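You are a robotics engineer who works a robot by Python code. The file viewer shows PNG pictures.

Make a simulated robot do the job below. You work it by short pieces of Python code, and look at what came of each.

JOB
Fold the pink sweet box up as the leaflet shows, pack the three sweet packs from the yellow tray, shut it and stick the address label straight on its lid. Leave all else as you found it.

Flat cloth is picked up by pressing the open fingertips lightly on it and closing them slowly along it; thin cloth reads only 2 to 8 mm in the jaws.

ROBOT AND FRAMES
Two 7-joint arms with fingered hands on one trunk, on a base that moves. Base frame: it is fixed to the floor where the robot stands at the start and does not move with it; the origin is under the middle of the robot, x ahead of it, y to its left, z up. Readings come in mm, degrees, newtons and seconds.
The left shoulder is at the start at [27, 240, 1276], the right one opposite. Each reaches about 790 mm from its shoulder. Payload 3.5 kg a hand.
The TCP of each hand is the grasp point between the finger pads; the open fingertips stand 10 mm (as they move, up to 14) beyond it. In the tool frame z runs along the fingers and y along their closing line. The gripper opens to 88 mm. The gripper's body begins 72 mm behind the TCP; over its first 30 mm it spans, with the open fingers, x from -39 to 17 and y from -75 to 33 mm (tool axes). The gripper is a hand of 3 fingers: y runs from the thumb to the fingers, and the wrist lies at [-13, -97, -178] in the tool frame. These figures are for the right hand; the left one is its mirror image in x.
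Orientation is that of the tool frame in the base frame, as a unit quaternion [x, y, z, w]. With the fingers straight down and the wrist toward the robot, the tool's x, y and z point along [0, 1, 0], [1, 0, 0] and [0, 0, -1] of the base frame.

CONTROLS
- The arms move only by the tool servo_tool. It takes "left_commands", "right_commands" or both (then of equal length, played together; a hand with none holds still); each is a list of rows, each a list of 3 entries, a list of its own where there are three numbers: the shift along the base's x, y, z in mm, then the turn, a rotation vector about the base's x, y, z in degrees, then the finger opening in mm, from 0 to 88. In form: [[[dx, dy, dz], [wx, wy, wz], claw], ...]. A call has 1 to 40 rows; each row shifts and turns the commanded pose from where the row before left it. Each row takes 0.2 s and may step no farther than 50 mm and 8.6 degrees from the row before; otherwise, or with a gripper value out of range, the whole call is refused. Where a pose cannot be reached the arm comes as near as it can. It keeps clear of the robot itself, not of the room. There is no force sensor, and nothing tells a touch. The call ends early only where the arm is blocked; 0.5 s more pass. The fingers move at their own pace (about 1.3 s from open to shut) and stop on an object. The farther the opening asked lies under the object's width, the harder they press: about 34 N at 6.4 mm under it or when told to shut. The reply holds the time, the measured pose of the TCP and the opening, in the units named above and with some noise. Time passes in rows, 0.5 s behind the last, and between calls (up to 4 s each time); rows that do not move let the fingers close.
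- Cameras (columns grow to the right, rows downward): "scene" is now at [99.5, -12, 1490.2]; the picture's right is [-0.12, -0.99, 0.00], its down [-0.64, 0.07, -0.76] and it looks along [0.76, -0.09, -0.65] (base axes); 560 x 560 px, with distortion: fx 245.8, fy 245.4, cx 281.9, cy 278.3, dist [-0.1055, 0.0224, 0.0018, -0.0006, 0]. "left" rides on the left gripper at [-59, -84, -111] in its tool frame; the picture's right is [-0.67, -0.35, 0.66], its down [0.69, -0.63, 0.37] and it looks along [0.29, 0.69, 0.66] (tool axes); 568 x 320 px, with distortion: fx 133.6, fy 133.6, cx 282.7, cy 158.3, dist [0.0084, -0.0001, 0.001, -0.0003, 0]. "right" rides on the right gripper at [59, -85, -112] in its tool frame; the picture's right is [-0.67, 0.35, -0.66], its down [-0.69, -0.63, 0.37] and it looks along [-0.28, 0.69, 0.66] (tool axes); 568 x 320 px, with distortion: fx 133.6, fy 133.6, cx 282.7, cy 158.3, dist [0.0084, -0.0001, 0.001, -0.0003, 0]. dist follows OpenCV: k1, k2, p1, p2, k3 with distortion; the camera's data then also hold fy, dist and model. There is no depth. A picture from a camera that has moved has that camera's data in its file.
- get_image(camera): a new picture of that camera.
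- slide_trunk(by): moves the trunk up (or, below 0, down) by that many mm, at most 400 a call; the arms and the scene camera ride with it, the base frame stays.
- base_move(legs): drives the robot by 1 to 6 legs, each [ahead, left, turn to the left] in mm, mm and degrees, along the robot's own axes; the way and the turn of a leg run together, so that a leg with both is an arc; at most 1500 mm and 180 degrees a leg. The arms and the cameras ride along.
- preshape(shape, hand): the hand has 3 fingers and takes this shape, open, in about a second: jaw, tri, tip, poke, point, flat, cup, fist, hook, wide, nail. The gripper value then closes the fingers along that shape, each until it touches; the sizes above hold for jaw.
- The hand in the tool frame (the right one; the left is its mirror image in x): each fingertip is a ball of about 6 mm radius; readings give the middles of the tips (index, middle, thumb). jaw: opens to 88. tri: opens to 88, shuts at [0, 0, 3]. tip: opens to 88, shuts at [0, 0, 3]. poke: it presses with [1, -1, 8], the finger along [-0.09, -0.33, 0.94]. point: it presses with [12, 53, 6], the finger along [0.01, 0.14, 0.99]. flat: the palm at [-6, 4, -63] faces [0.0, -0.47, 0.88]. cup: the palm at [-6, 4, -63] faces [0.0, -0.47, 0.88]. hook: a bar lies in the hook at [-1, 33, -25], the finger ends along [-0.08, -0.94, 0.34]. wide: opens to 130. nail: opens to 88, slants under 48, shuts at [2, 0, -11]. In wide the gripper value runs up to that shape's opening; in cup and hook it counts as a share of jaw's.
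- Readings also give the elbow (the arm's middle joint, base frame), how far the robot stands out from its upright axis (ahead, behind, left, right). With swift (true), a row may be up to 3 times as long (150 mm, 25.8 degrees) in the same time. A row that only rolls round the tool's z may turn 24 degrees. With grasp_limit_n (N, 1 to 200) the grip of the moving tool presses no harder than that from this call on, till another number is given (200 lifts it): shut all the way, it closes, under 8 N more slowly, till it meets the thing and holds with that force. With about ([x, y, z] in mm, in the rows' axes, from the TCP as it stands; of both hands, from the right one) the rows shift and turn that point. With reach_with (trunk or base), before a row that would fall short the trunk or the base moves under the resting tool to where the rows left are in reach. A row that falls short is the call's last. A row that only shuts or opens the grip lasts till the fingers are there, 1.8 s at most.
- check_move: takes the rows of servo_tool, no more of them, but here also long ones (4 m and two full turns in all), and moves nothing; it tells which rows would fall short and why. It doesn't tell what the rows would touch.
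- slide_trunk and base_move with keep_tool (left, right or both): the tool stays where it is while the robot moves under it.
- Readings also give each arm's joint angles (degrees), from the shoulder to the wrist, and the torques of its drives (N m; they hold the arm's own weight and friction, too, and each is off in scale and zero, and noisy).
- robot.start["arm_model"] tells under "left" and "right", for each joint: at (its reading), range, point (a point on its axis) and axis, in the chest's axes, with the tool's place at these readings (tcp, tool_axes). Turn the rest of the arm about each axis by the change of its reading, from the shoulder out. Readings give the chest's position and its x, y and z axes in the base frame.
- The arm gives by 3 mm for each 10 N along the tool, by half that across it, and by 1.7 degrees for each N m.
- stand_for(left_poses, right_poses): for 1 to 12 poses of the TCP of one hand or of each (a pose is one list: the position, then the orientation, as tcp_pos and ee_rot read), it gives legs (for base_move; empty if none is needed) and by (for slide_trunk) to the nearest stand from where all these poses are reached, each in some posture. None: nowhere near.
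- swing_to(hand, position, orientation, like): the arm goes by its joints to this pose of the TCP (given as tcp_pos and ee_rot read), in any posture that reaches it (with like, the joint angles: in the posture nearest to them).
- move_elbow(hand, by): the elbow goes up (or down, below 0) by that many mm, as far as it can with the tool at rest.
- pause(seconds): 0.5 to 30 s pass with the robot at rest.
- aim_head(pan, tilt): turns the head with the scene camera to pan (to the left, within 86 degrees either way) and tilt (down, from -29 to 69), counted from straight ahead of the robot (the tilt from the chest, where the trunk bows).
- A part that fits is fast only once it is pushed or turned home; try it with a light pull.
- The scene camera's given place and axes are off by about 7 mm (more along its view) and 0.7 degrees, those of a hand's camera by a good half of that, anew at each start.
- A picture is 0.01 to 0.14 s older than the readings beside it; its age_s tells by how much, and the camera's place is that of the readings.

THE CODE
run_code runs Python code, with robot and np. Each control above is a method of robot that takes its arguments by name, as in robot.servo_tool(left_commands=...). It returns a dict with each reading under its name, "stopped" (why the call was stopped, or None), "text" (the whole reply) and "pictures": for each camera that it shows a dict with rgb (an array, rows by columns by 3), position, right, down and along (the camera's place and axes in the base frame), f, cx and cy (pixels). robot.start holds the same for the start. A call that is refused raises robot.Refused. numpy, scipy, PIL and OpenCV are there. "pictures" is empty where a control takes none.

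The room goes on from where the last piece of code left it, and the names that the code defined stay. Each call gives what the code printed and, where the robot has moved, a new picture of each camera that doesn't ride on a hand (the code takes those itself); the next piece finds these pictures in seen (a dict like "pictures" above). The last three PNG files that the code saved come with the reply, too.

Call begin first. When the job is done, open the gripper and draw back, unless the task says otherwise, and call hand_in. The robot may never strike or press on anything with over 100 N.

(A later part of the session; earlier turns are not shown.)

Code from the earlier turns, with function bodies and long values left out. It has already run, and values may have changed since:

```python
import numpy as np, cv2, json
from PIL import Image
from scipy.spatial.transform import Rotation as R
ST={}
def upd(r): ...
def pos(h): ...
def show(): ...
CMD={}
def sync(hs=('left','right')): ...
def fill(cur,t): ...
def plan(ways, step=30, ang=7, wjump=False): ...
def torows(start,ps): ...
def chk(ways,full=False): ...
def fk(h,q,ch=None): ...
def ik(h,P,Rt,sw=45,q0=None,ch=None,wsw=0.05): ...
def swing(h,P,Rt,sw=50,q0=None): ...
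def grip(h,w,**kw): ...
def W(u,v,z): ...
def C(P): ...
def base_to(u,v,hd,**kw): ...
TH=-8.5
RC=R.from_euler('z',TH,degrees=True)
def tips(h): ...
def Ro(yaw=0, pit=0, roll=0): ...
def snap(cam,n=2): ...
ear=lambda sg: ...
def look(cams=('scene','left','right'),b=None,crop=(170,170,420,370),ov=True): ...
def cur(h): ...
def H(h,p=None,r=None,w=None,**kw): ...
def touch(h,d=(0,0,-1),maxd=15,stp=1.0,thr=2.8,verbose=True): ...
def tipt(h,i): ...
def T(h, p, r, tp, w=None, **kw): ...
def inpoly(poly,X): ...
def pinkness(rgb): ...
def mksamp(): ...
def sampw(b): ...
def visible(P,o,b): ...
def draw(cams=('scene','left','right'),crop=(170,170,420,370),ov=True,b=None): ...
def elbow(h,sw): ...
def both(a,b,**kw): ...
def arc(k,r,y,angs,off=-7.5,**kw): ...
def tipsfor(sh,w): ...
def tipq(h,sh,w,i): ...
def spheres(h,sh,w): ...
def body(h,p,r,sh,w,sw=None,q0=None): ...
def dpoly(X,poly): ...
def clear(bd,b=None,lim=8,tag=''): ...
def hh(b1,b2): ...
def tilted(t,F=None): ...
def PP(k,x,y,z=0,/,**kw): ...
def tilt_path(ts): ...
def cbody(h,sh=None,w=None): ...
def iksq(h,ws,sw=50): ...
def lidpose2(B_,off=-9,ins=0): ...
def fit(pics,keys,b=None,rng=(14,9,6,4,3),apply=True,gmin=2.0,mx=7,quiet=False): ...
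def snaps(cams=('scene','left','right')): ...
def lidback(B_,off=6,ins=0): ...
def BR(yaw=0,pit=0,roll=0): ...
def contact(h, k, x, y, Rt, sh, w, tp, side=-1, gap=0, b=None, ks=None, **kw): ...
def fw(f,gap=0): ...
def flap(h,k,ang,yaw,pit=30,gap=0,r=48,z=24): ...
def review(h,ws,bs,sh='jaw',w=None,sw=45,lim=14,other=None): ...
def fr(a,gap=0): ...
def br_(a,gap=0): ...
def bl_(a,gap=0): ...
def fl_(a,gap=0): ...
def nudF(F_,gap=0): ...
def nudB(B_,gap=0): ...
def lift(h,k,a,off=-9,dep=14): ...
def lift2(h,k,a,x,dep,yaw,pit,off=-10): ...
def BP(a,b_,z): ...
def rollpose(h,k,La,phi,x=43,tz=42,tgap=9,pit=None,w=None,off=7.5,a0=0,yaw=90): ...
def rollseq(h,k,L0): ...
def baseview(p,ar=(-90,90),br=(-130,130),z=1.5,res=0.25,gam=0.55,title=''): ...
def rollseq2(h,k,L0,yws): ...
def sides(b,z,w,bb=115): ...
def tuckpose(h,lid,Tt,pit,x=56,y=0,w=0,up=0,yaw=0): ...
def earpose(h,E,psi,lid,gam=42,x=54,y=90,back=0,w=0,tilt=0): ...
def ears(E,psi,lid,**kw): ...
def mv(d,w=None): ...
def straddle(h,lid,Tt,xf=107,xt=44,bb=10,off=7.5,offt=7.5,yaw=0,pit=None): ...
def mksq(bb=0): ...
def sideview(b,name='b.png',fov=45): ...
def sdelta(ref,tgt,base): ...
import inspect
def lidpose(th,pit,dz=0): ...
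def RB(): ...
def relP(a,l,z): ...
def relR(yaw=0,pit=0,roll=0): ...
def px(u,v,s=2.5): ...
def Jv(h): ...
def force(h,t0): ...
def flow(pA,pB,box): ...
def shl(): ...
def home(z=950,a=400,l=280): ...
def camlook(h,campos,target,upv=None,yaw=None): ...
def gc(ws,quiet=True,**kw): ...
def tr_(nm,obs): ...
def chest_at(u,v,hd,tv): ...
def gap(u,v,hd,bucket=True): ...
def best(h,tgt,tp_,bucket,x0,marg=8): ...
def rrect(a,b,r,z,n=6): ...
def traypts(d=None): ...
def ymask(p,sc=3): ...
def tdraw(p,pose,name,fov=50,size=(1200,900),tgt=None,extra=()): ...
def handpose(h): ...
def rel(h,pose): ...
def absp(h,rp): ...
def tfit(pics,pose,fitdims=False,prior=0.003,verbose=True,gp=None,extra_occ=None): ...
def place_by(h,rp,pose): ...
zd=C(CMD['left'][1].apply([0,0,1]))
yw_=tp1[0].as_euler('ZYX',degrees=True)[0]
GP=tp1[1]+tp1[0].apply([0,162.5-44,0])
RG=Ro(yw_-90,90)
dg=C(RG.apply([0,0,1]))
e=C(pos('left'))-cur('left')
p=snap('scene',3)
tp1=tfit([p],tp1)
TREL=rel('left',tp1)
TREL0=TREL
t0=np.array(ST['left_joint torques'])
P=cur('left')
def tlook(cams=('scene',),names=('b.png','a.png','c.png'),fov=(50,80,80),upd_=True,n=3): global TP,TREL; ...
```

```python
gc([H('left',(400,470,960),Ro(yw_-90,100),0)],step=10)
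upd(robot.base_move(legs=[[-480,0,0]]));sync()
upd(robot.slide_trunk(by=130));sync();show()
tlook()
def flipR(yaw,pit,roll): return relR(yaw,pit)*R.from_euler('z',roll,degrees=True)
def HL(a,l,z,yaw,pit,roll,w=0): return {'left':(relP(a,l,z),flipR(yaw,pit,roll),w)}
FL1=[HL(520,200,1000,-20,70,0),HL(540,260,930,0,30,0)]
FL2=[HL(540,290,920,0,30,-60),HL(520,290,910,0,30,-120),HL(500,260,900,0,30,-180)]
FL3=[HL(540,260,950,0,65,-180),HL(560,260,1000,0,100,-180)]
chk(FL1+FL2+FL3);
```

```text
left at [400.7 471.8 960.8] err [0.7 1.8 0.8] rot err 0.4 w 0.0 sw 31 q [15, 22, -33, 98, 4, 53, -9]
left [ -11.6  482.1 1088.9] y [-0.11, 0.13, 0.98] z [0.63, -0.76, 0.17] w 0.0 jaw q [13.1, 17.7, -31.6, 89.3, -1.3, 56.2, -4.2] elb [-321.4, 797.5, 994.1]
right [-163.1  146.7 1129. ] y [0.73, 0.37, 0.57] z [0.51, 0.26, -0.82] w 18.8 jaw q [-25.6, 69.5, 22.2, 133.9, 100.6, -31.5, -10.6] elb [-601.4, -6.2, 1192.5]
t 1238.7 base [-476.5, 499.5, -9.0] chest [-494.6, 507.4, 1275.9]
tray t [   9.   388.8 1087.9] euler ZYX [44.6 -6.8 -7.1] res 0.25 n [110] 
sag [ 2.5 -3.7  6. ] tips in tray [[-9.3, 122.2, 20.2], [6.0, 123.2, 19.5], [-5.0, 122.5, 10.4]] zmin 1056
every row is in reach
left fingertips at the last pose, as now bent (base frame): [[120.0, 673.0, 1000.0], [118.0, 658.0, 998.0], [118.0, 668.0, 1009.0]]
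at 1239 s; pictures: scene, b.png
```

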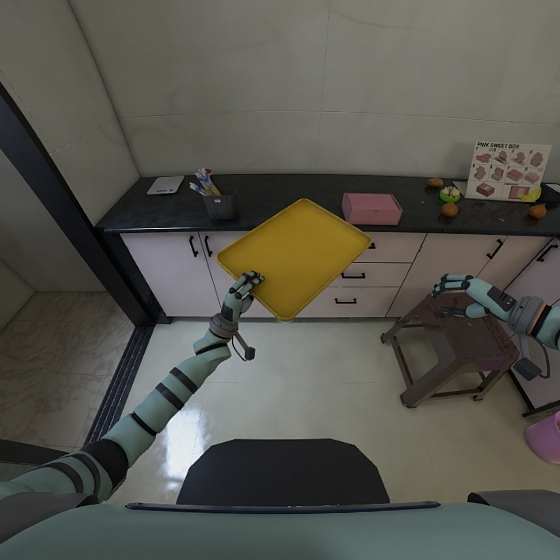

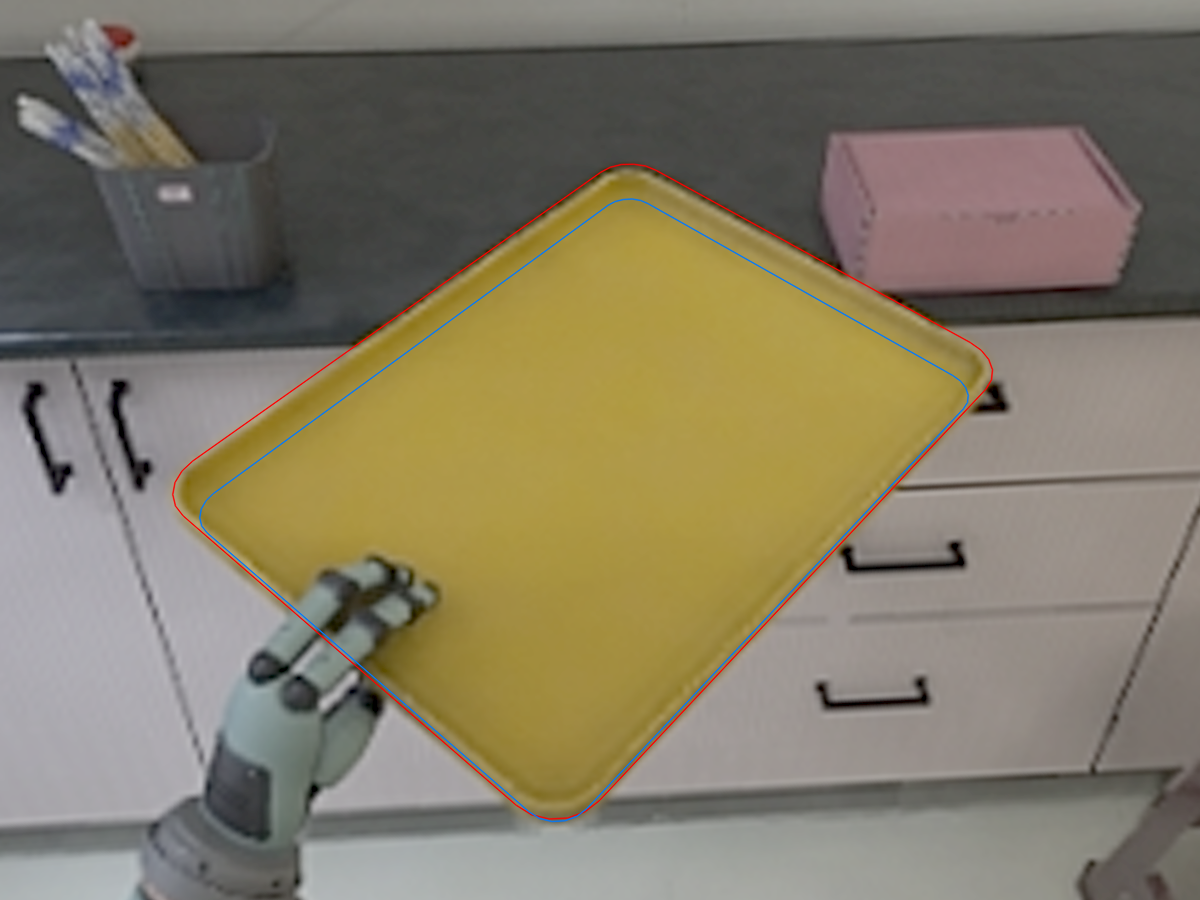

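```python
def tlook(cams=('scene',),names=('b.png','a.png','c.png'),fov=(50,80,80),upd_=True,n=3,tgt=None,extra=(),init=None):
    global TREL,TP
    ps=[snap(c,n) for c in cams];TP=tfit(ps,init or absp('left',TREL),gp=(np.array([-1,118.5,4.]),C(pos('left'))))
    for p_,nm,fv in zip(ps,names,fov): tdraw(p_,TP,nm,fov=fv,tgt=tgt,extra=extra)
    r_=rel('left',TP);print('sag',np.degrees((r_[0]*TREL0[0].inv()).as_rotvec()).round(1),'tips in tray',TP[0].inv().apply(tips('left')-TP[1]).round(1).tolist(),'zmin %.0f'%(TP[0].apply(traypts())+TP[1])[:,2].min())
    if upd_: TREL=r_
    return ps
FL1=[HL(520,200,1000,-20,70,0),HL(530,260,930,0,20,0)]
FL2=[HL(510,290,920,0,10,-60),HL(480,290,910,0,10,-120),HL(450,260,900,0,22,-180)]
gc(FL1+FL2,step=25,ang=6)
tlook(('scene','left'));
```

```text
left hand would fall short: row 5 (row 5: the arm would meet the robot's body; short by 34.0 mm and 48.0 degrees; another posture of the arm reaches the last pose; with reach_with the robot looks for a place from which the rows are in reach)
left fingertips at the last pose, as now bent (base frame): [[8.0, 691.0, 899.0], [4.0, 676.0, 898.0], [16.0, 685.0, 902.0]]
Traceback (most recent call last):
  File "code223", line 10, in <module>
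    gc(FL1+FL2,step=25,ang=6)
    ~~^^^^^^^^^^^^^^^^^^^^^^^
  File "code197", line 10, in gc
    print(r['text']);raise RuntimeError('check failed, not moved')
                     ^^^^^^^^^^^^^^^^^^^^^^^^^^^^^^^^^^^^^^^^^^^^^
RuntimeError: check failed, not moved
at 1239 s; pictures: scene
```

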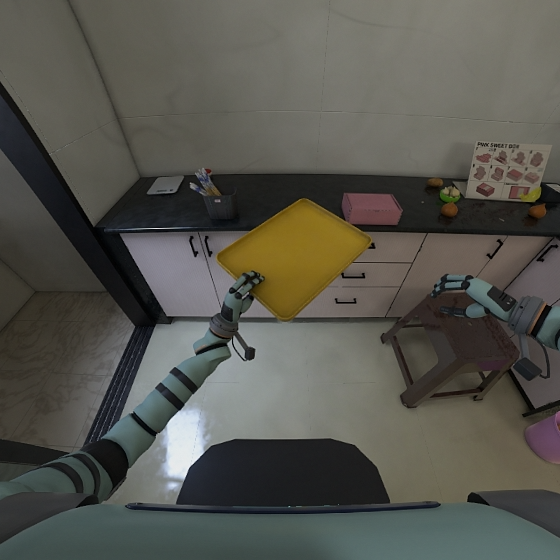

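```python
FL2=[HL(520,290,920,0,14,-55),HL(510,290,905,0,16,-95),HL(510,280,900,0,30,-140),HL(520,260,920,0,55,-180)]
chk(FL1+FL2+FL3)
gc(FL1+FL2,step=25,ang=6)
tlook(('scene','left'));
```

```text
left hand would fall short: row 6, 7, 8 (row 6: the arm would meet the robot's body; short by 30.0 mm and 49.0 degrees; another posture of the arm reaches the last pose; with reach_with the robot looks for a place from which the rows are in reach)
left fingertips at the last pose, as now bent (base frame): [[120.0, 673.0, 1000.0], [118.0, 658.0, 998.0], [118.0, 668.0, 1009.0]]
left hand would fall short: row 6 (row 6: the arm would meet the robot's body; short by 30.0 mm and 49.0 degrees; another posture of the arm reaches the last pose; with reach_with the robot looks for a place from which the rows are in reach)
left fingertips at the last pose, as now bent (base frame): [[79.0, 680.0, 919.0], [75.0, 665.0, 917.0], [83.0, 674.0, 926.0]]
Traceback (most recent call last):
  File "code224", line 3, in <module>
    gc(FL1+FL2,step=25,ang=6)
    ~~^^^^^^^^^^^^^^^^^^^^^^^
  File "code197", line 10, in gc
    print(r['text']);raise RuntimeError('check failed, not moved')
                     ^^^^^^^^^^^^^^^^^^^^^^^^^^^^^^^^^^^^^^^^^^^^^
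RuntimeError: check failed, not moved
at 1239 s; pictures: scene
```

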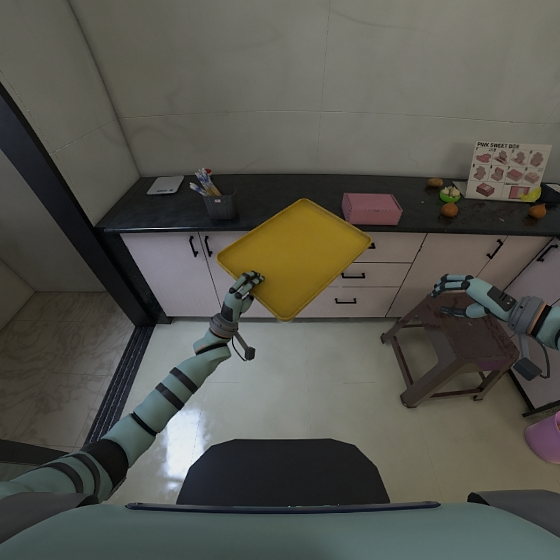

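```python
def trace(h,ws,sw=30,every=3,ch=None,q0=None,start=None):
    pl=plan(ws,40,8,False)[h];q=np.array(ST[h+'_joint angles'] if q0 is None else q0,float)
    for i,x in enumerate(pl):
        o=ik(h,np.array(x[0]),x[1],sw,q0=q,wsw=0.02,ch=ch);q=o[2]
        if i%every==0 or i==len(pl)-1: print(i,'%.0f'%o[0],'sw %.0f'%o[1],q.round().astype(int).tolist())
    return q
FLa=[HL(520,200,1000,-20,70,0),HL(540,260,930,0,30,0),HL(540,290,920,0,30,-60),HL(520,290,910,0,30,-120),HL(500,260,900,0,30,-180)]+FL3
trace('left',FLa)
def ok(ws):
    hs=[h for h in('left','right') if any(h in w for w in ws)]
    cur_={h:list(CMD[h]) for h in hs};ps={h:[] for h in hs}
    for w in ws:
        for h in hs:
            cur_[h]=fill(cur_[h],w.get(h));ps[h].append(cur_[h])
    t=robot.check_move(**{h+'_commands':torows(CMD[h],ps[h]) for h in hs})['text']
    return 'OK' if 'short' not in t else t[:130]
for sg in(-1,1):
  for p1,p2,p3 in[(30,30,30),(20,20,40),(20,30,50),(25,25,35),(15,15,45)]:
    print(sg,p1,p2,p3,ok([HL(520,200,1000,-20,70,0),HL(540,260,930,0,30,0),HL(540,290,920,0,p1,60*sg),HL(520,290,910,0,p2,120*sg),HL(500,260,900,0,p3,180*sg)]+FL3))
```

```text
0 0 sw 30 [10, 19, -29, 91, 1, 50, -3]
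3 0 sw 30 [4, 21, -18, 94, 3, 27, 6]
6 0 sw 29 [3, 21, -13, 99, -38, -4, 62]
9 0 sw 30 [7, 23, -13, 101, 4, -36, 41]
12 0 sw 30 [11, 22, -16, 100, -2, -55, 68]
15 0 sw 30 [14, 22, -20, 98, -6, -73, 99]
18 0 sw 30 [19, 20, -21, 94, 1, -92, 125]
21 0 sw 30 [24, 19, -23, 90, 15, -112, 152]
24 0 sw 18 [27, 11, -13, 86, 20, -124, 169]
27 0 sw -12 [32, -8, 13, 81, 3, -124, 169]
30 9 sw -39 [45, -20, 43, 78, -13, -119, 169]
33 0 sw -106 [93, -20, 131, 77, -73, -77, 156]
36 0 sw -112 [101, -20, 140, 89, -63, -64, 142]
39 13 sw -113 [103, -20, 144, 97, -35, -58, 115]
42 29 sw -112 [99, -20, 144, 102, 0, -70, 94]
44 34 sw -111 [95, -20, 144, 101, 22, -79, 86]
-1 30 30 30 OK
-1 20 20 40 OK
-1 20 30 50 OK
-1 25 25 35 OK
-1 15 15 45 OK
1 30 30 30 OK
1 20 20 40 OK
1 20 30 50 OK
1 25 25 35 OK
1 15 15 45 OK
at 1239 s; pictures: scene
```

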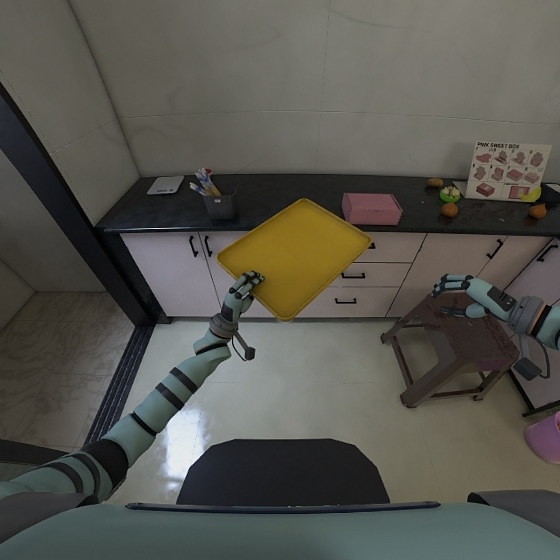

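```python
def chB(u,v,hd,tv):
    c,A=chest_at(u,v,hd,tv);return RC.apply(c),RC.as_matrix()@A
def RF(yaw,pit,roll=0): return Ro(yaw,pit)*R.from_euler('z',180+roll,degrees=True)
for tv in(120,200):
  for sw in(10,40):
    ch=chB(-296,-645,-90,tv)
    for st in([60,70,-10,40,-60,-20,-60],[60,70,-10,40,-120,20,0],[60,70,-10,40,60,20,160],[60,70,-10,40,120,-20,120],[60,70,-10,40,0,20,-120]):
        o=ik('left',W(590,-1140,990),RF(-15,92),sw,q0=st,ch=ch);print(tv,sw,round(o[0],1),round(o[1]),o[2].round().astype(int).tolist())
FLb=[HL(520,200,1000,-20,70,0),HL(540,260,930,0,30,0),HL(540,290,920,0,20,60),HL(520,290,910,0,20,120),HL(500,260,900,0,40,180)]+FL3
trace('left',FLb);
```

```text
120 10 0.0 10 [68, 69, 31, 29, 7, -70, -134]
120 10 0.1 70 [68, 83, -26, 29, -161, 66, 25]
120 10 23.3 -114 [109, 58, 123, 48, -89, -30, 169]
120 10 92.4 -46 [76, 84, -99, 5, 161, -33, 169]
120 10 0.0 10 [68, 69, 31, 29, 7, -70, -134]
120 40 0.0 40 [65, 76, 5, 29, 31, -70, -126]
120 40 0.1 70 [68, 83, -26, 29, -161, 66, 25]
120 40 23.3 -114 [109, 58, 122, 48, -88, -30, 169]
120 40 92.4 -46 [76, 84, -99, 5, 161, -33, 169]
120 40 0.0 40 [65, 76, 5, 29, 31, -70, -126]
200 10 12.2 5 [65, 63, 31, 11, -10, -48, -131]
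200 10 12.2 10 [72, 71, -90, 11, -109, 42, 39]
200 10 34.0 -114 [89, 55, 135, 40, -89, -21, 169]
200 10 84.1 -43 [61, 73, -95, 5, 161, -20, 169]
200 10 12.1 10 [72, 71, -90, 11, 93, -42, -119]
200 40 12.2 31 [64, 66, 5, 11, 14, -49, -127]
200 40 12.2 40 [72, 71, -90, 11, -109, 42, 39]
200 40 34.0 -114 [89, 55, 134, 40, -88, -21, 169]
200 40 84.1 -43 [61, 73, -95, 5, 161, -20, 169]
200 40 12.1 40 [72, 71, -90, 11, 93, -42, -119]
0 0 sw 30 [10, 19, -29, 91, 1, 50, -3]
3 0 sw 30 [4, 21, -18, 94, 3, 27, 6]
6 0 sw 29 [3, 21, -13, 99, -38, -4, 62]
9 0 sw 30 [7, 23, -13, 101, 4, -36, 41]
12 0 sw 30 [11, 24, -8, 98, 33, -44, 9]
15 0 sw 30 [15, 26, -2, 91, 65, -57, -27]
18 0 sw 30 [22, 28, 0, 81, 83, -76, -47]
21 0 sw 30 [28, 29, 0, 74, 93, -93, -61]
24 0 sw 30 [34, 29, -2, 67, 99, -109, -73]
27 0 sw 30 [37, 27, -5, 65, 99, -122, -82]
30 0 sw 30 [35, 25, -9, 74, 91, -128, -92]
33 0 sw 30 [31, 22, -13, 84, 80, -131, -106]
36 0 sw 30 [26, 23, -14, 94, 63, -118, -118]
39 0 sw 30 [21, 23, -14, 102, 44, -96, -127]
42 0 sw 30 [14, 23, -15, 105, 21, -68, -133]
43 0 sw 30 [13, 23, -16, 105, 13, -58, -133]
at 1239 s; pictures: none, as the robot has not moved
```

```python
gc(FLb[:2],step=25,ang=6)
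elbow('left',30);print(ST['left_joint angles'])
gc(FLb[2:4],step=25,ang=6)
gc(FLb[4:6],step=25,ang=6)
tlook(('scene','left'));
```

```text
left at [ -2.1 679.5 930.2] err [0.8 0.6 0.2] rot err 0.4 w 0.0 sw 15 q [8, 12, -3, 100, 14, -46, 24]
left swivel now 28 [-0.1  1.3  0.8]
[9.7, 21.7, -11.7, 100.7, 9.2, -46.6, 40.0]
left at [-22.8 709.3 910.8] err [-0.2  0.3  0.8] rot err 0.5 w 0.0 sw 88 q [53, 53, -61, 66, 131, -78, -95]
left at [ -2.9 678.6 950.1] err [-0.1 -0.2  0.1] rot err 0.6 w 0.0 sw 90 q [53, 58, -69, 101, 66, -71, -97]
tray t [ 30.7 712.8 837.2] euler ZYX [-68.2  12.3 103.5] res 10.55 n [93, 103] 
sag [-52.7 -24.1 -10.6] tips in tray [[-7.6, 114.8, 15.3], [4.3, 120.3, 19.5], [-3.9, 125.4, 11.9]] zmin 656
at 1252 s; pictures: scene, b.png, a.png
```

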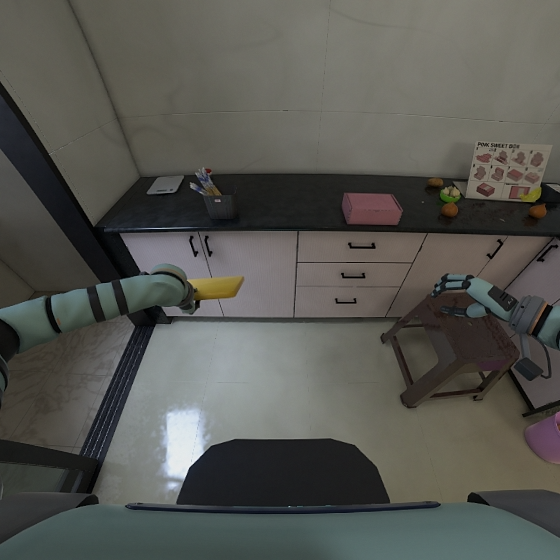

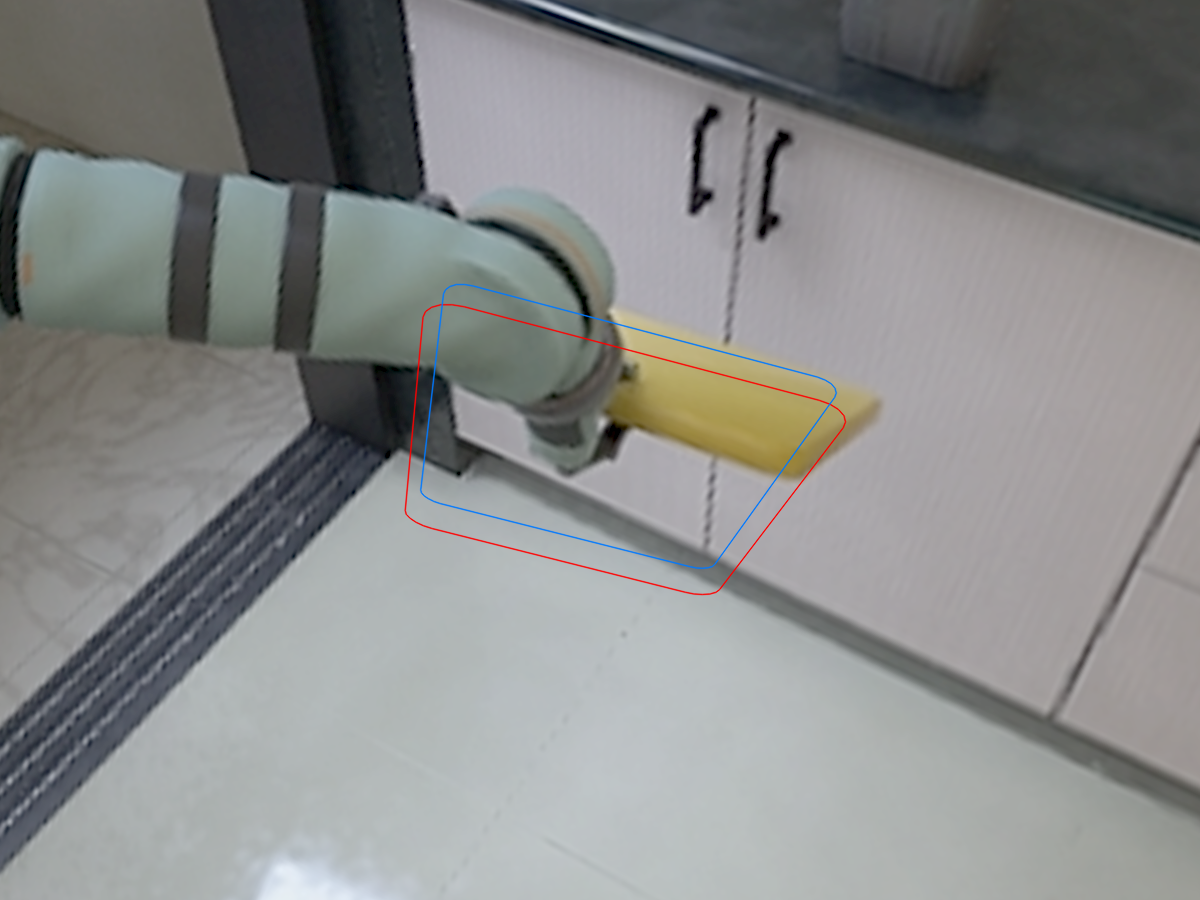

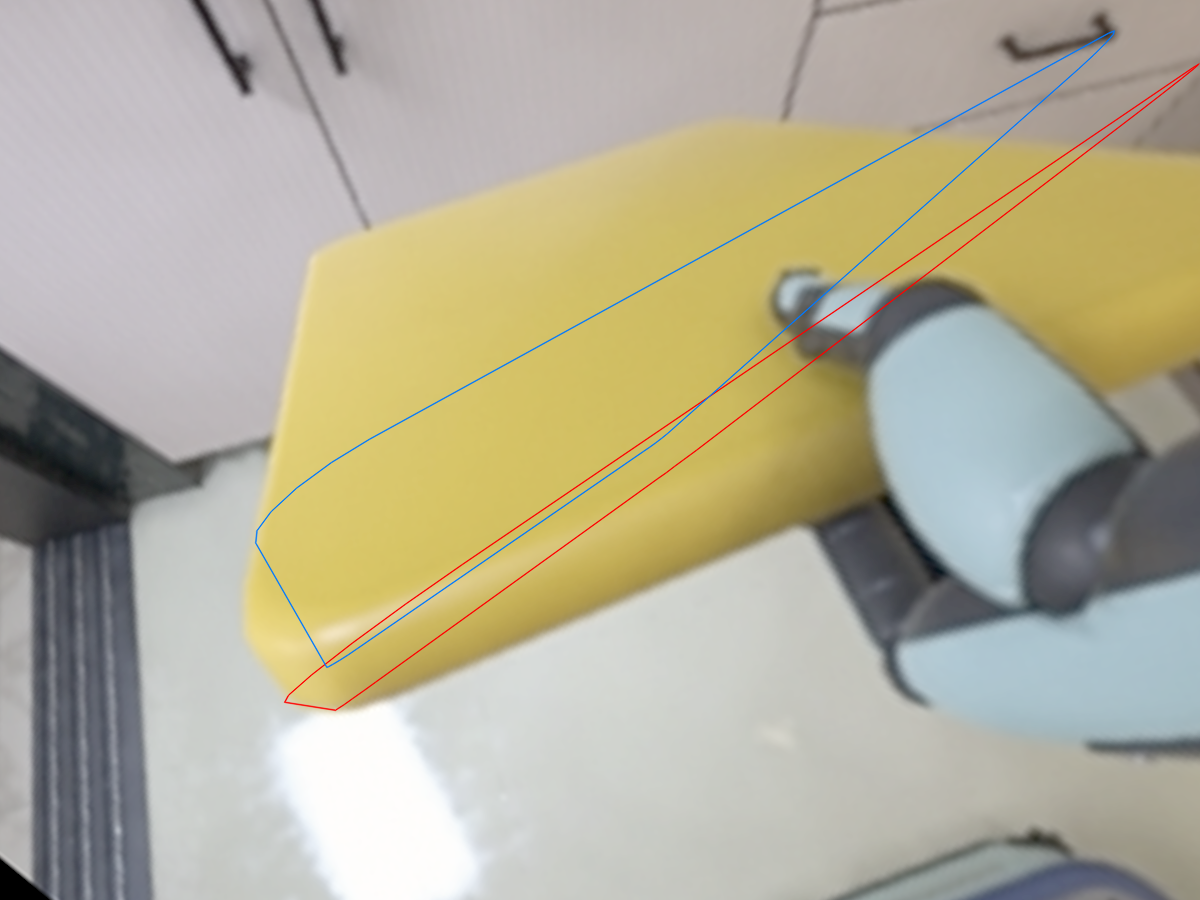

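```python
def armspheres(h):
    pts=C(fk(h,ST[h+'_joint angles'])[2])
    return np.vstack([np.linspace(pts[5],pts[3],9),np.linspace(pts[3],pts[1],8),[pts[6]]]),np.r_[[58],[48]*8,[55]*8,[50]]
src=inspect.getsource(tfit).replace("for h in('left','right')]\n","for h in('left','right')]+[armspheres(h) for h in('left','right')]\n",1)
exec(src)
gc([HL(560,200,980,-5,100,180)],step=20,ang=4)
elbow('left',40)
def sagged(s,r=0,y=0):
    Q=R.from_rotvec([s,y,r],degrees=True);return (Q*TREL0[0],Q.apply(TREL0[1]))
tlook(('scene','left'),init=absp('left',sagged(-20)));print(ST['left_fingertips'],ST['left_joint angles'])
```

```text
left at [ 17.4 617.1 979.9] err [ 0.7 -1.5 -0.1] rot err 0.4 w 0.0 sw 79 q [40, 48, -65, 103, 7, -63, -78]
left swivel now 41 [ 0.5 -1.3  0.2]
tray t [143.6 621.8 968.6] euler ZYX [-88.8  -6.5 174.3] res 0.29 n [103, 95] 
sag [-15.3  -6.5  -6.7] tips in tray [[-1.8, 122.2, 4.8], [11.9, 125.1, 5.5], [3.5, 127.1, -4.5]] zmin 921
[[-4.9, 5.1, 3.1], [9.0, 3.7, 2.1], [-0.3, -5.7, 1.5]] [18.3, 29.0, -31.3, 102.2, 7.8, -57.2, -118.2]
at 1256 s; pictures: scene, b.png, a.png
```

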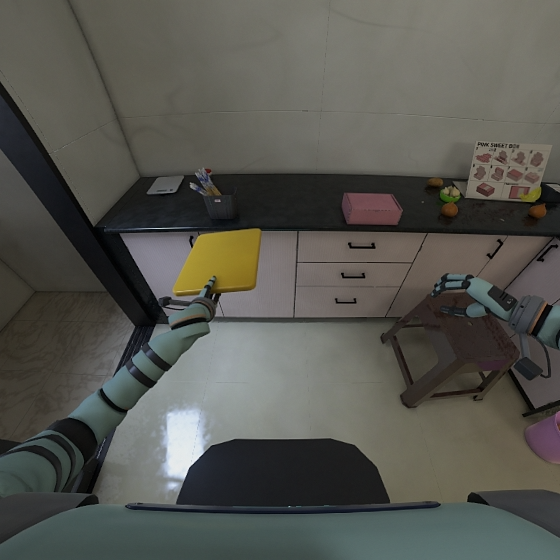

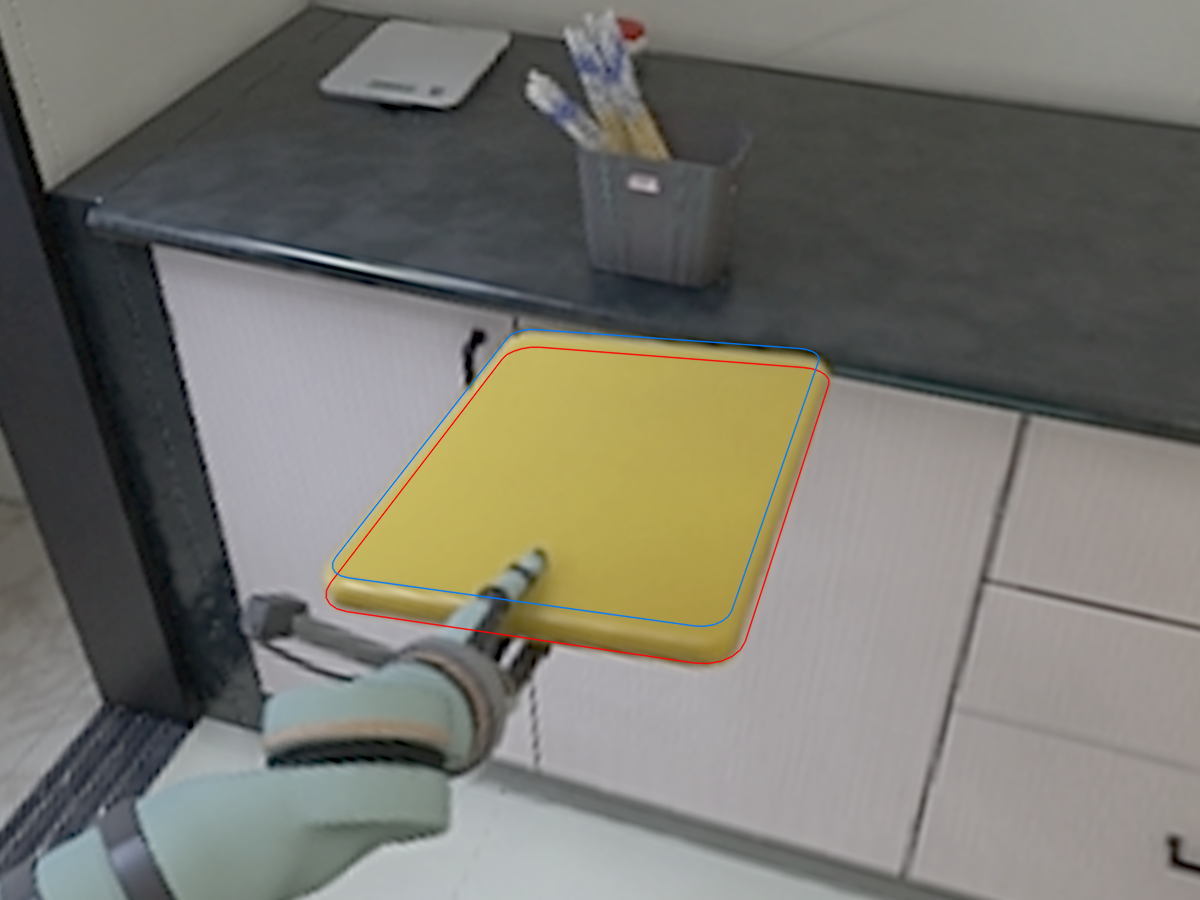

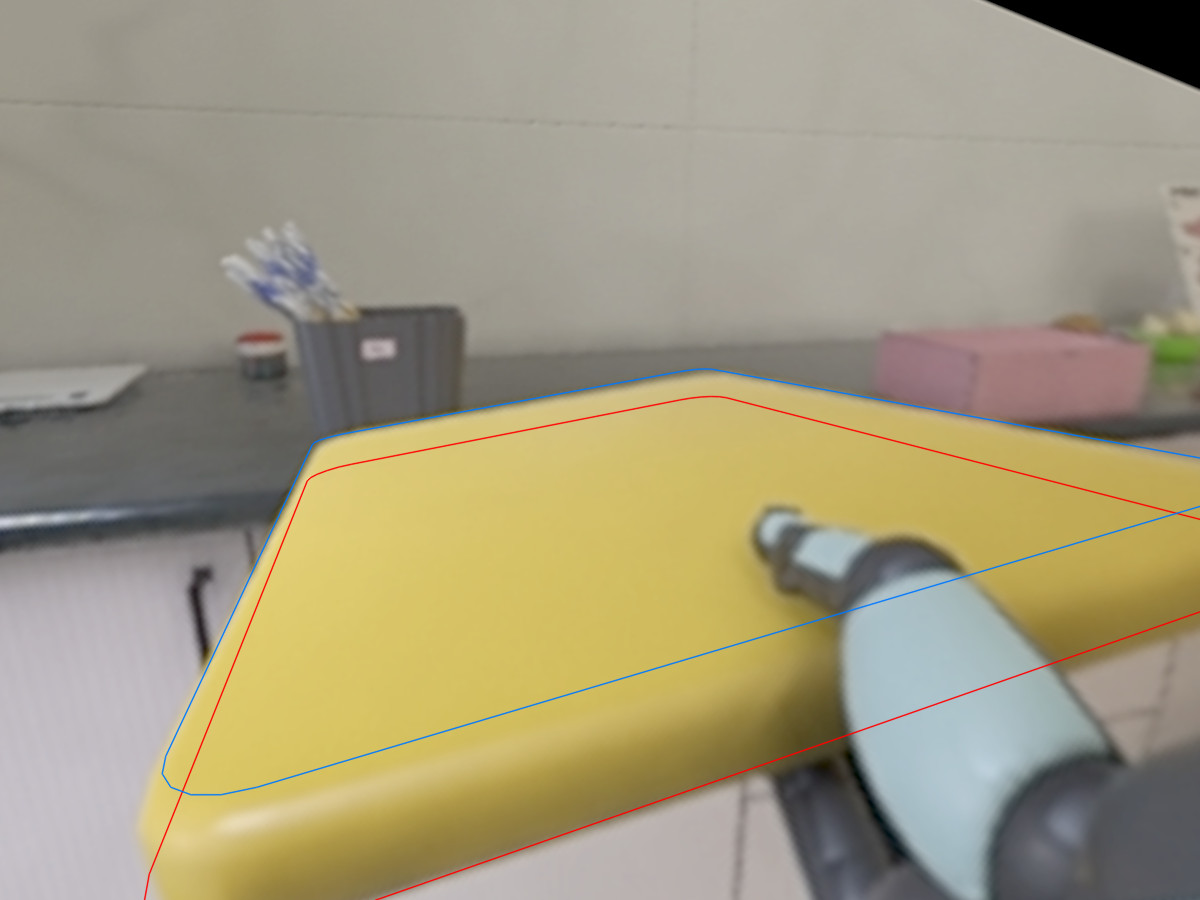

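```python
g1=snap('left',3)
upd(robot.pause(seconds=15))
g2=snap('left',3)
a_=ymask(g1)*255;b_=ymask(g2)*255
Image.fromarray(np.stack([a_,b_,b_],-1).astype(np.uint8)).save('a.png')
Image.fromarray(g2['rgb']).resize((1420,800),Image.LANCZOS).save('b.png')
print((a_!=b_).sum()/9,(a_>0).sum()/9,ST['left_fingertips'])
```

```text
535.3333333333334 12237.777777777777 [[-4.9, 5.1, 3.1], [9.0, 3.7, 2.1], [0.9, -6.0, 2.1]]
at 1271 s; pictures: scene, a.png, b.png
```

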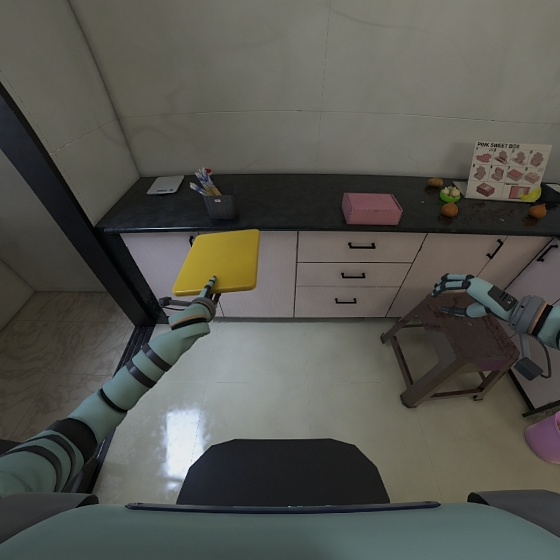

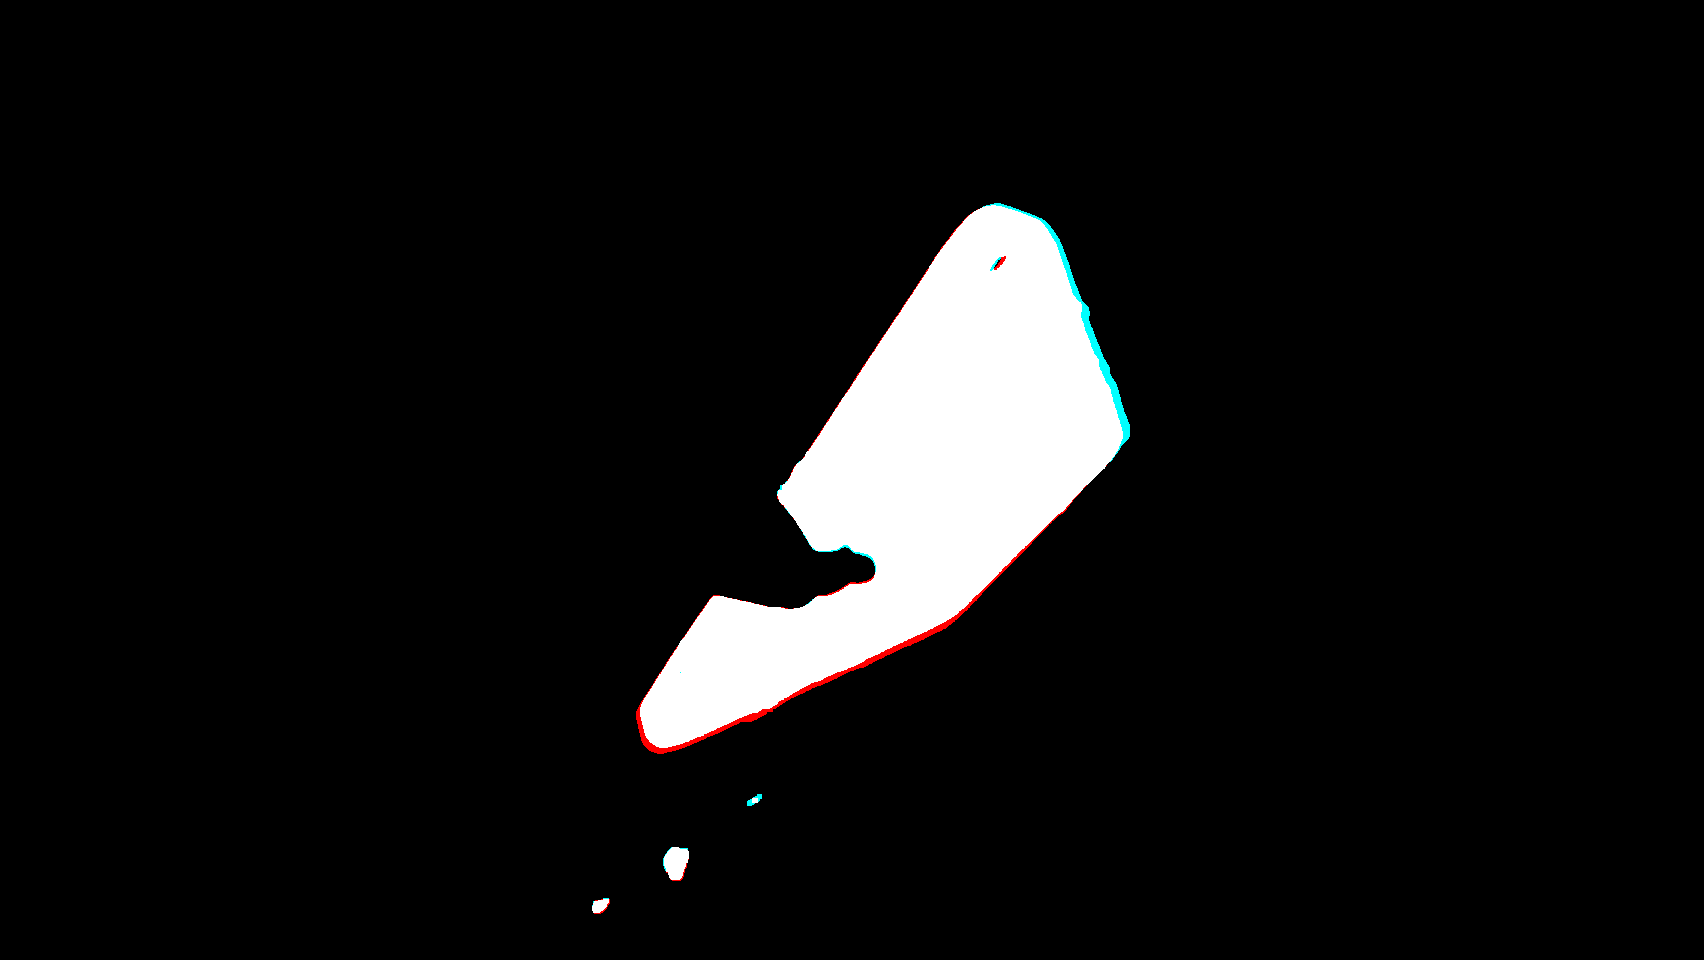

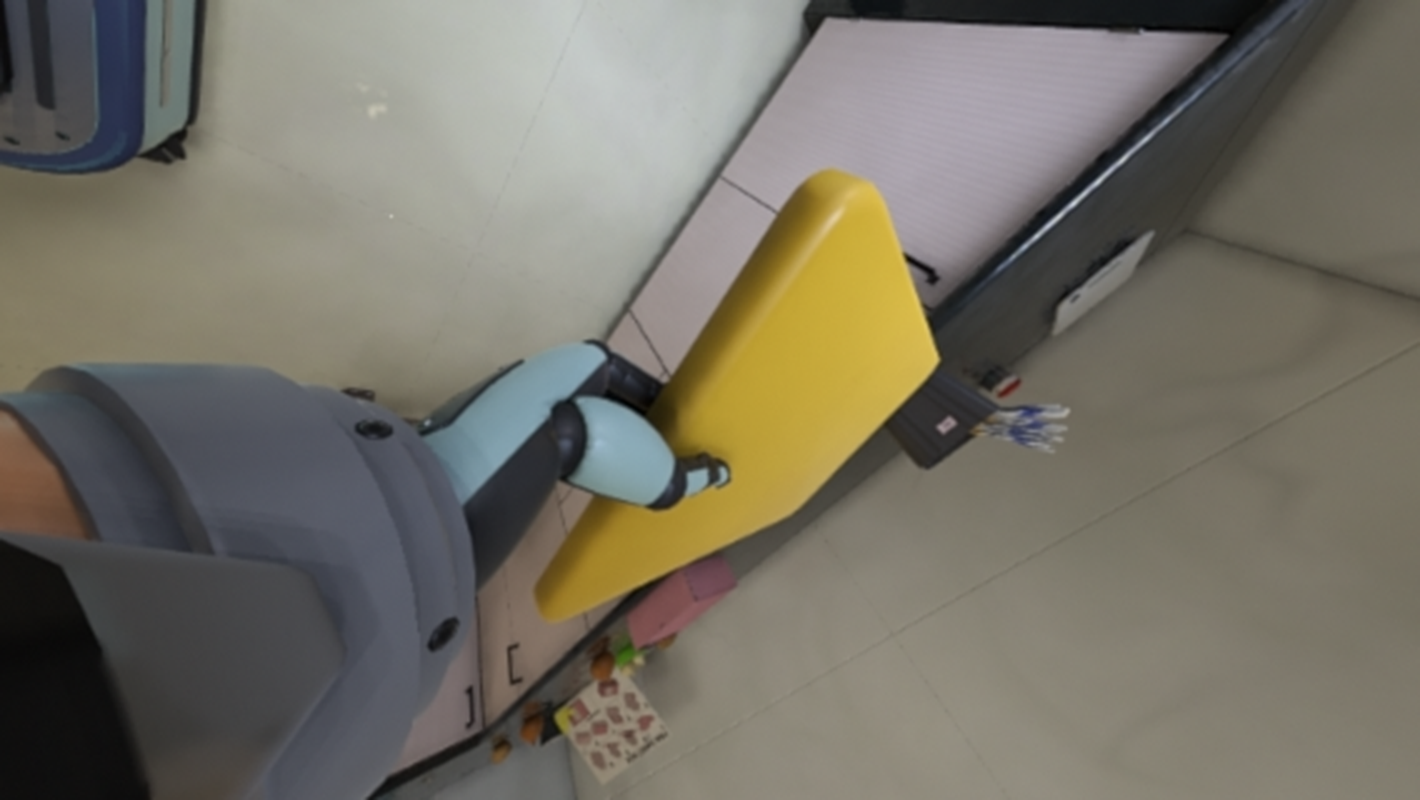

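```python
RINV=R.from_euler('ZYX',[-90,0,180],degrees=True)
def RT_(yaw,tilt=0,roll=0):  # tilt>0: far end down; roll>0: right side down
    return R.from_euler('ZYX',[yaw,tilt,roll],degrees=True)*RINV
def tdesc(pose=None):
    pose=pose or TP;e=(pose[0]*RINV.inv()).as_euler('ZYX',degrees=True);P=lambda x,y,z:(pose[0].apply([x,y,z])+pose[1]).round(0).tolist()
    print('yaw,tilt,roll',e.round(1),'far rim mid',P(0,-162.5,19),'farL',P(-118,-157,19),'farR',P(118,-157,19),'nearL',P(-118,157,19),'nearR',P(118,157,19))
def TH_(Rt,tcp=None,far=None):
    Rh_=Rt*TREL[0].inv()
    if tcp is None: tcp=np.array(far,float)-Rt.apply([0,-162.5,19])-Rh_.apply(TREL[1])
    return H('left',tcp,RC*Rh_,0)
tlook(('scene','left'));tdesc()
hd=ST['robot x, y, heading'][2]-TH
gc([both(TH_(RT_(hd+12,0,3),tcp=C(relP(540,270,1050))),{'right':(relP(430,-280,1050),relR(0,30),20)})],step=20,ang=3)
elbow('right',25)
tlook(('scene','left'));tdesc()
```

```text
tray t [142.1 623.7 968.7] euler ZYX [-87.4  -5.  173.7] res 0.30 n [104, 95] 
sag [-16.1  -7.9  -5.2] tips in tray [[-2.9, 120.8, 5.8], [10.7, 124.0, 6.2], [3.3, 125.7, -3.9]] zmin 923
yaw,tilt,roll [ 2.   6.3 -5. ] far rim mid [302.0, 628.0, 932.0] farL [291.0, 745.0, 922.0] farR [301.0, 510.0, 943.0] nearL [-21.0, 734.0, 957.0] nearR [-11.0, 499.0, 977.0]
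left at [  -3.   690.2 1050.2] err [-0.2  1.4  0.2] rot err 0.3 w 0.0 sw 42 q [14, 34, -24, 115, 6, -71, -118]
right at [-118.2  142.  1049.3] err [-0.6  2.2 -0.7] rot err 0.3 w 18.8 sw 38 q [-3, 34, -3, 137, 29, -74, 50]
right swivel now 29 [-0.9  5.  -0.2]
tray t [ 119.6  711.2 1051.7] euler ZYX [-80.    3.4 178.8] res 0.39 n [107, 96] 
sag [-17.1  -6.6  -5.1] tips in tray [[-5.1, 119.8, 8.7], [9.4, 123.3, 8.4], [0.4, 124.9, -2.1]] zmin 1022
yaw,tilt,roll [10.   1.2  3.4] far rim mid [279.0, 741.0, 1029.0] farL [253.0, 856.0, 1036.0] farR [294.0, 624.0, 1022.0] nearL [-56.0, 801.0, 1043.0] nearR [-15.0, 569.0, 1029.0]
at 1275 s; pictures: scene, b.png, a.png
```

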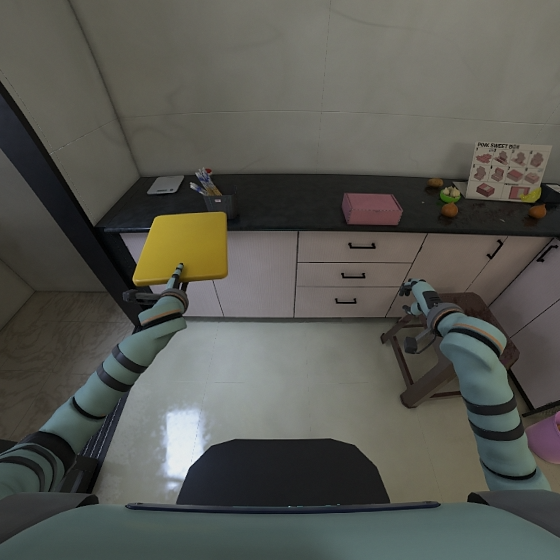

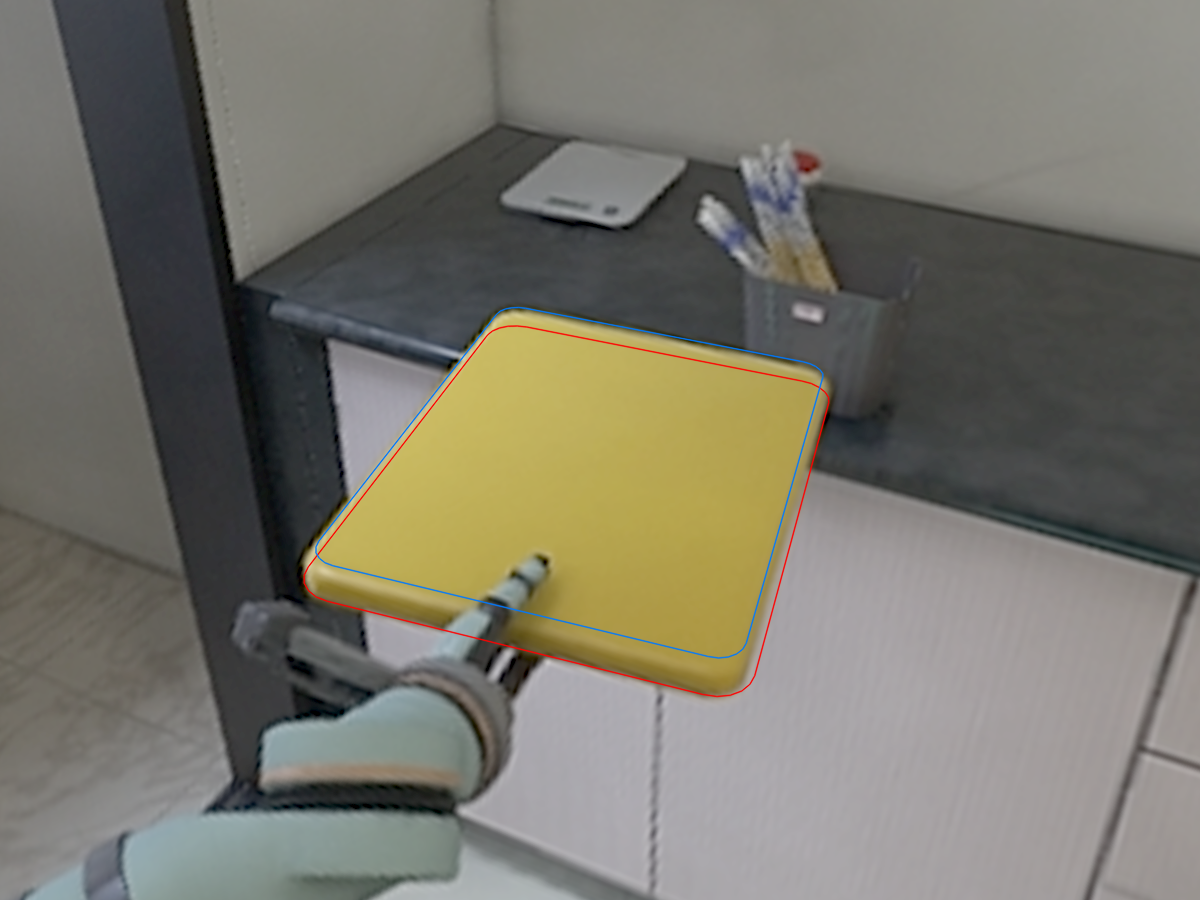

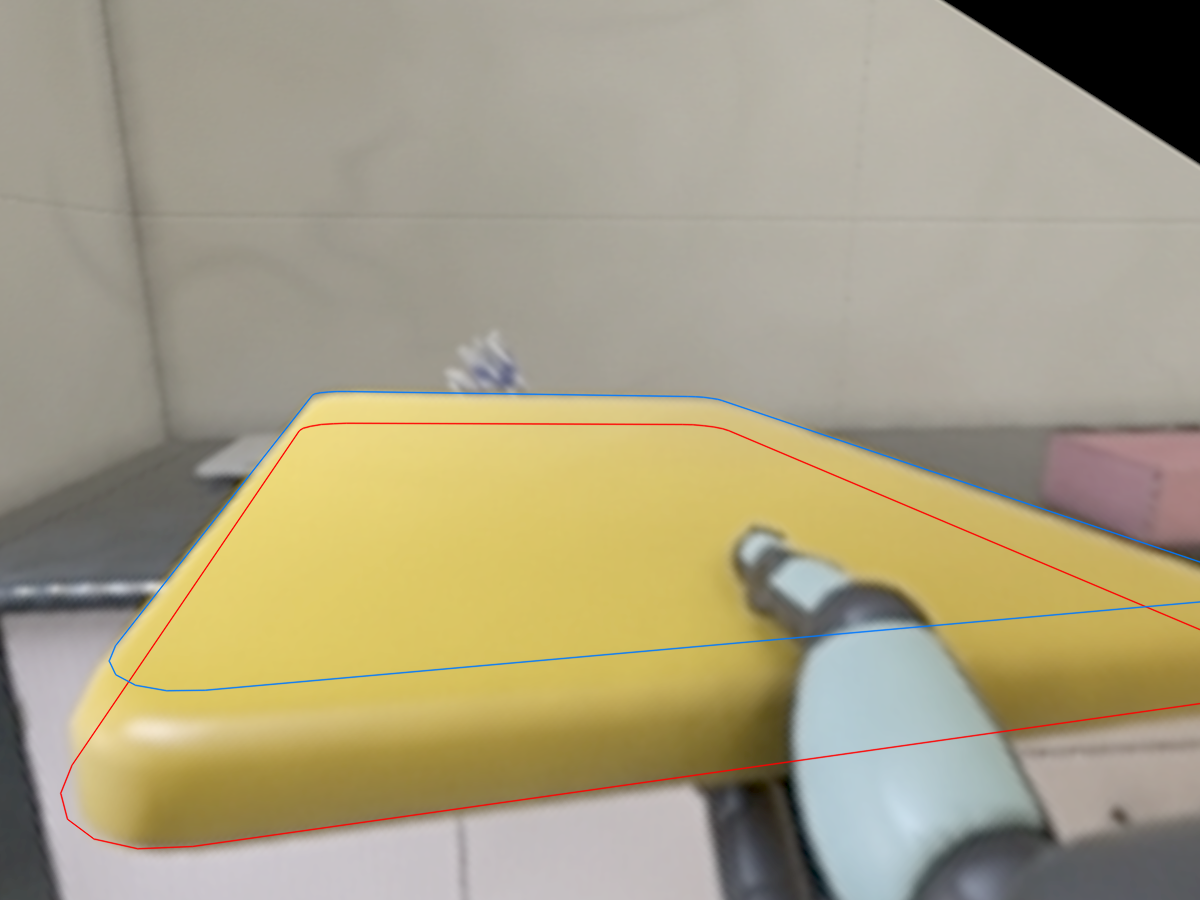

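```python
base_to(-580,-540,0)
base_to(-560,-560,-90)
base_to(-335,-600,-90)
base_to(-303,-636,-90)
upd(robot.aim_head(pan=45,tilt=35))
tlook(('scene','left'));tdesc();shl();print(gap(*C([*ST['robot x, y, heading'][:2],0])[:2],ST['robot x, y, heading'][2]-TH).min())
```

```text
base [-577.2 -539.1    0. ] 0.1999999999999993
base [-559.7 -556.5    0. ] -90.2
base [-333.  -601.1    0. ] -90.2
base [-307.8 -636.6    0. ] -90.1
tray t [  -22.4 -1300.1  1050.7] euler ZYX [-169.9    3.6  178.4] res 0.21 n [107, 97] 
sag [-17.5  -6.6  -4.9] tips in tray [[-2.6, 119.6, 7.2], [11.3, 122.0, 7.5], [3.0, 124.7, -3.1]] zmin 1020
yaw,tilt,roll [-79.8   1.6   3.6] far rim mid [8.0, -1459.0, 1027.0] farL [123.0, -1433.0, 1035.0] farR [-109.0, -1475.0, 1020.0] nearL [67.0, -1124.0, 1043.0] nearR [-165.0, -1166.0, 1029.0]
travel [-351.0, 104.0] chest [ -18.    2. 1275.] shoulders [[21.0, 241.0, 1275.0], [20.0, -238.0, 1275.0]] bow 1.8 out [552.0, 263.0, 466.0, 439.0]
23.850617490682055
at 1290 s; pictures: scene, b.png, a.png
```

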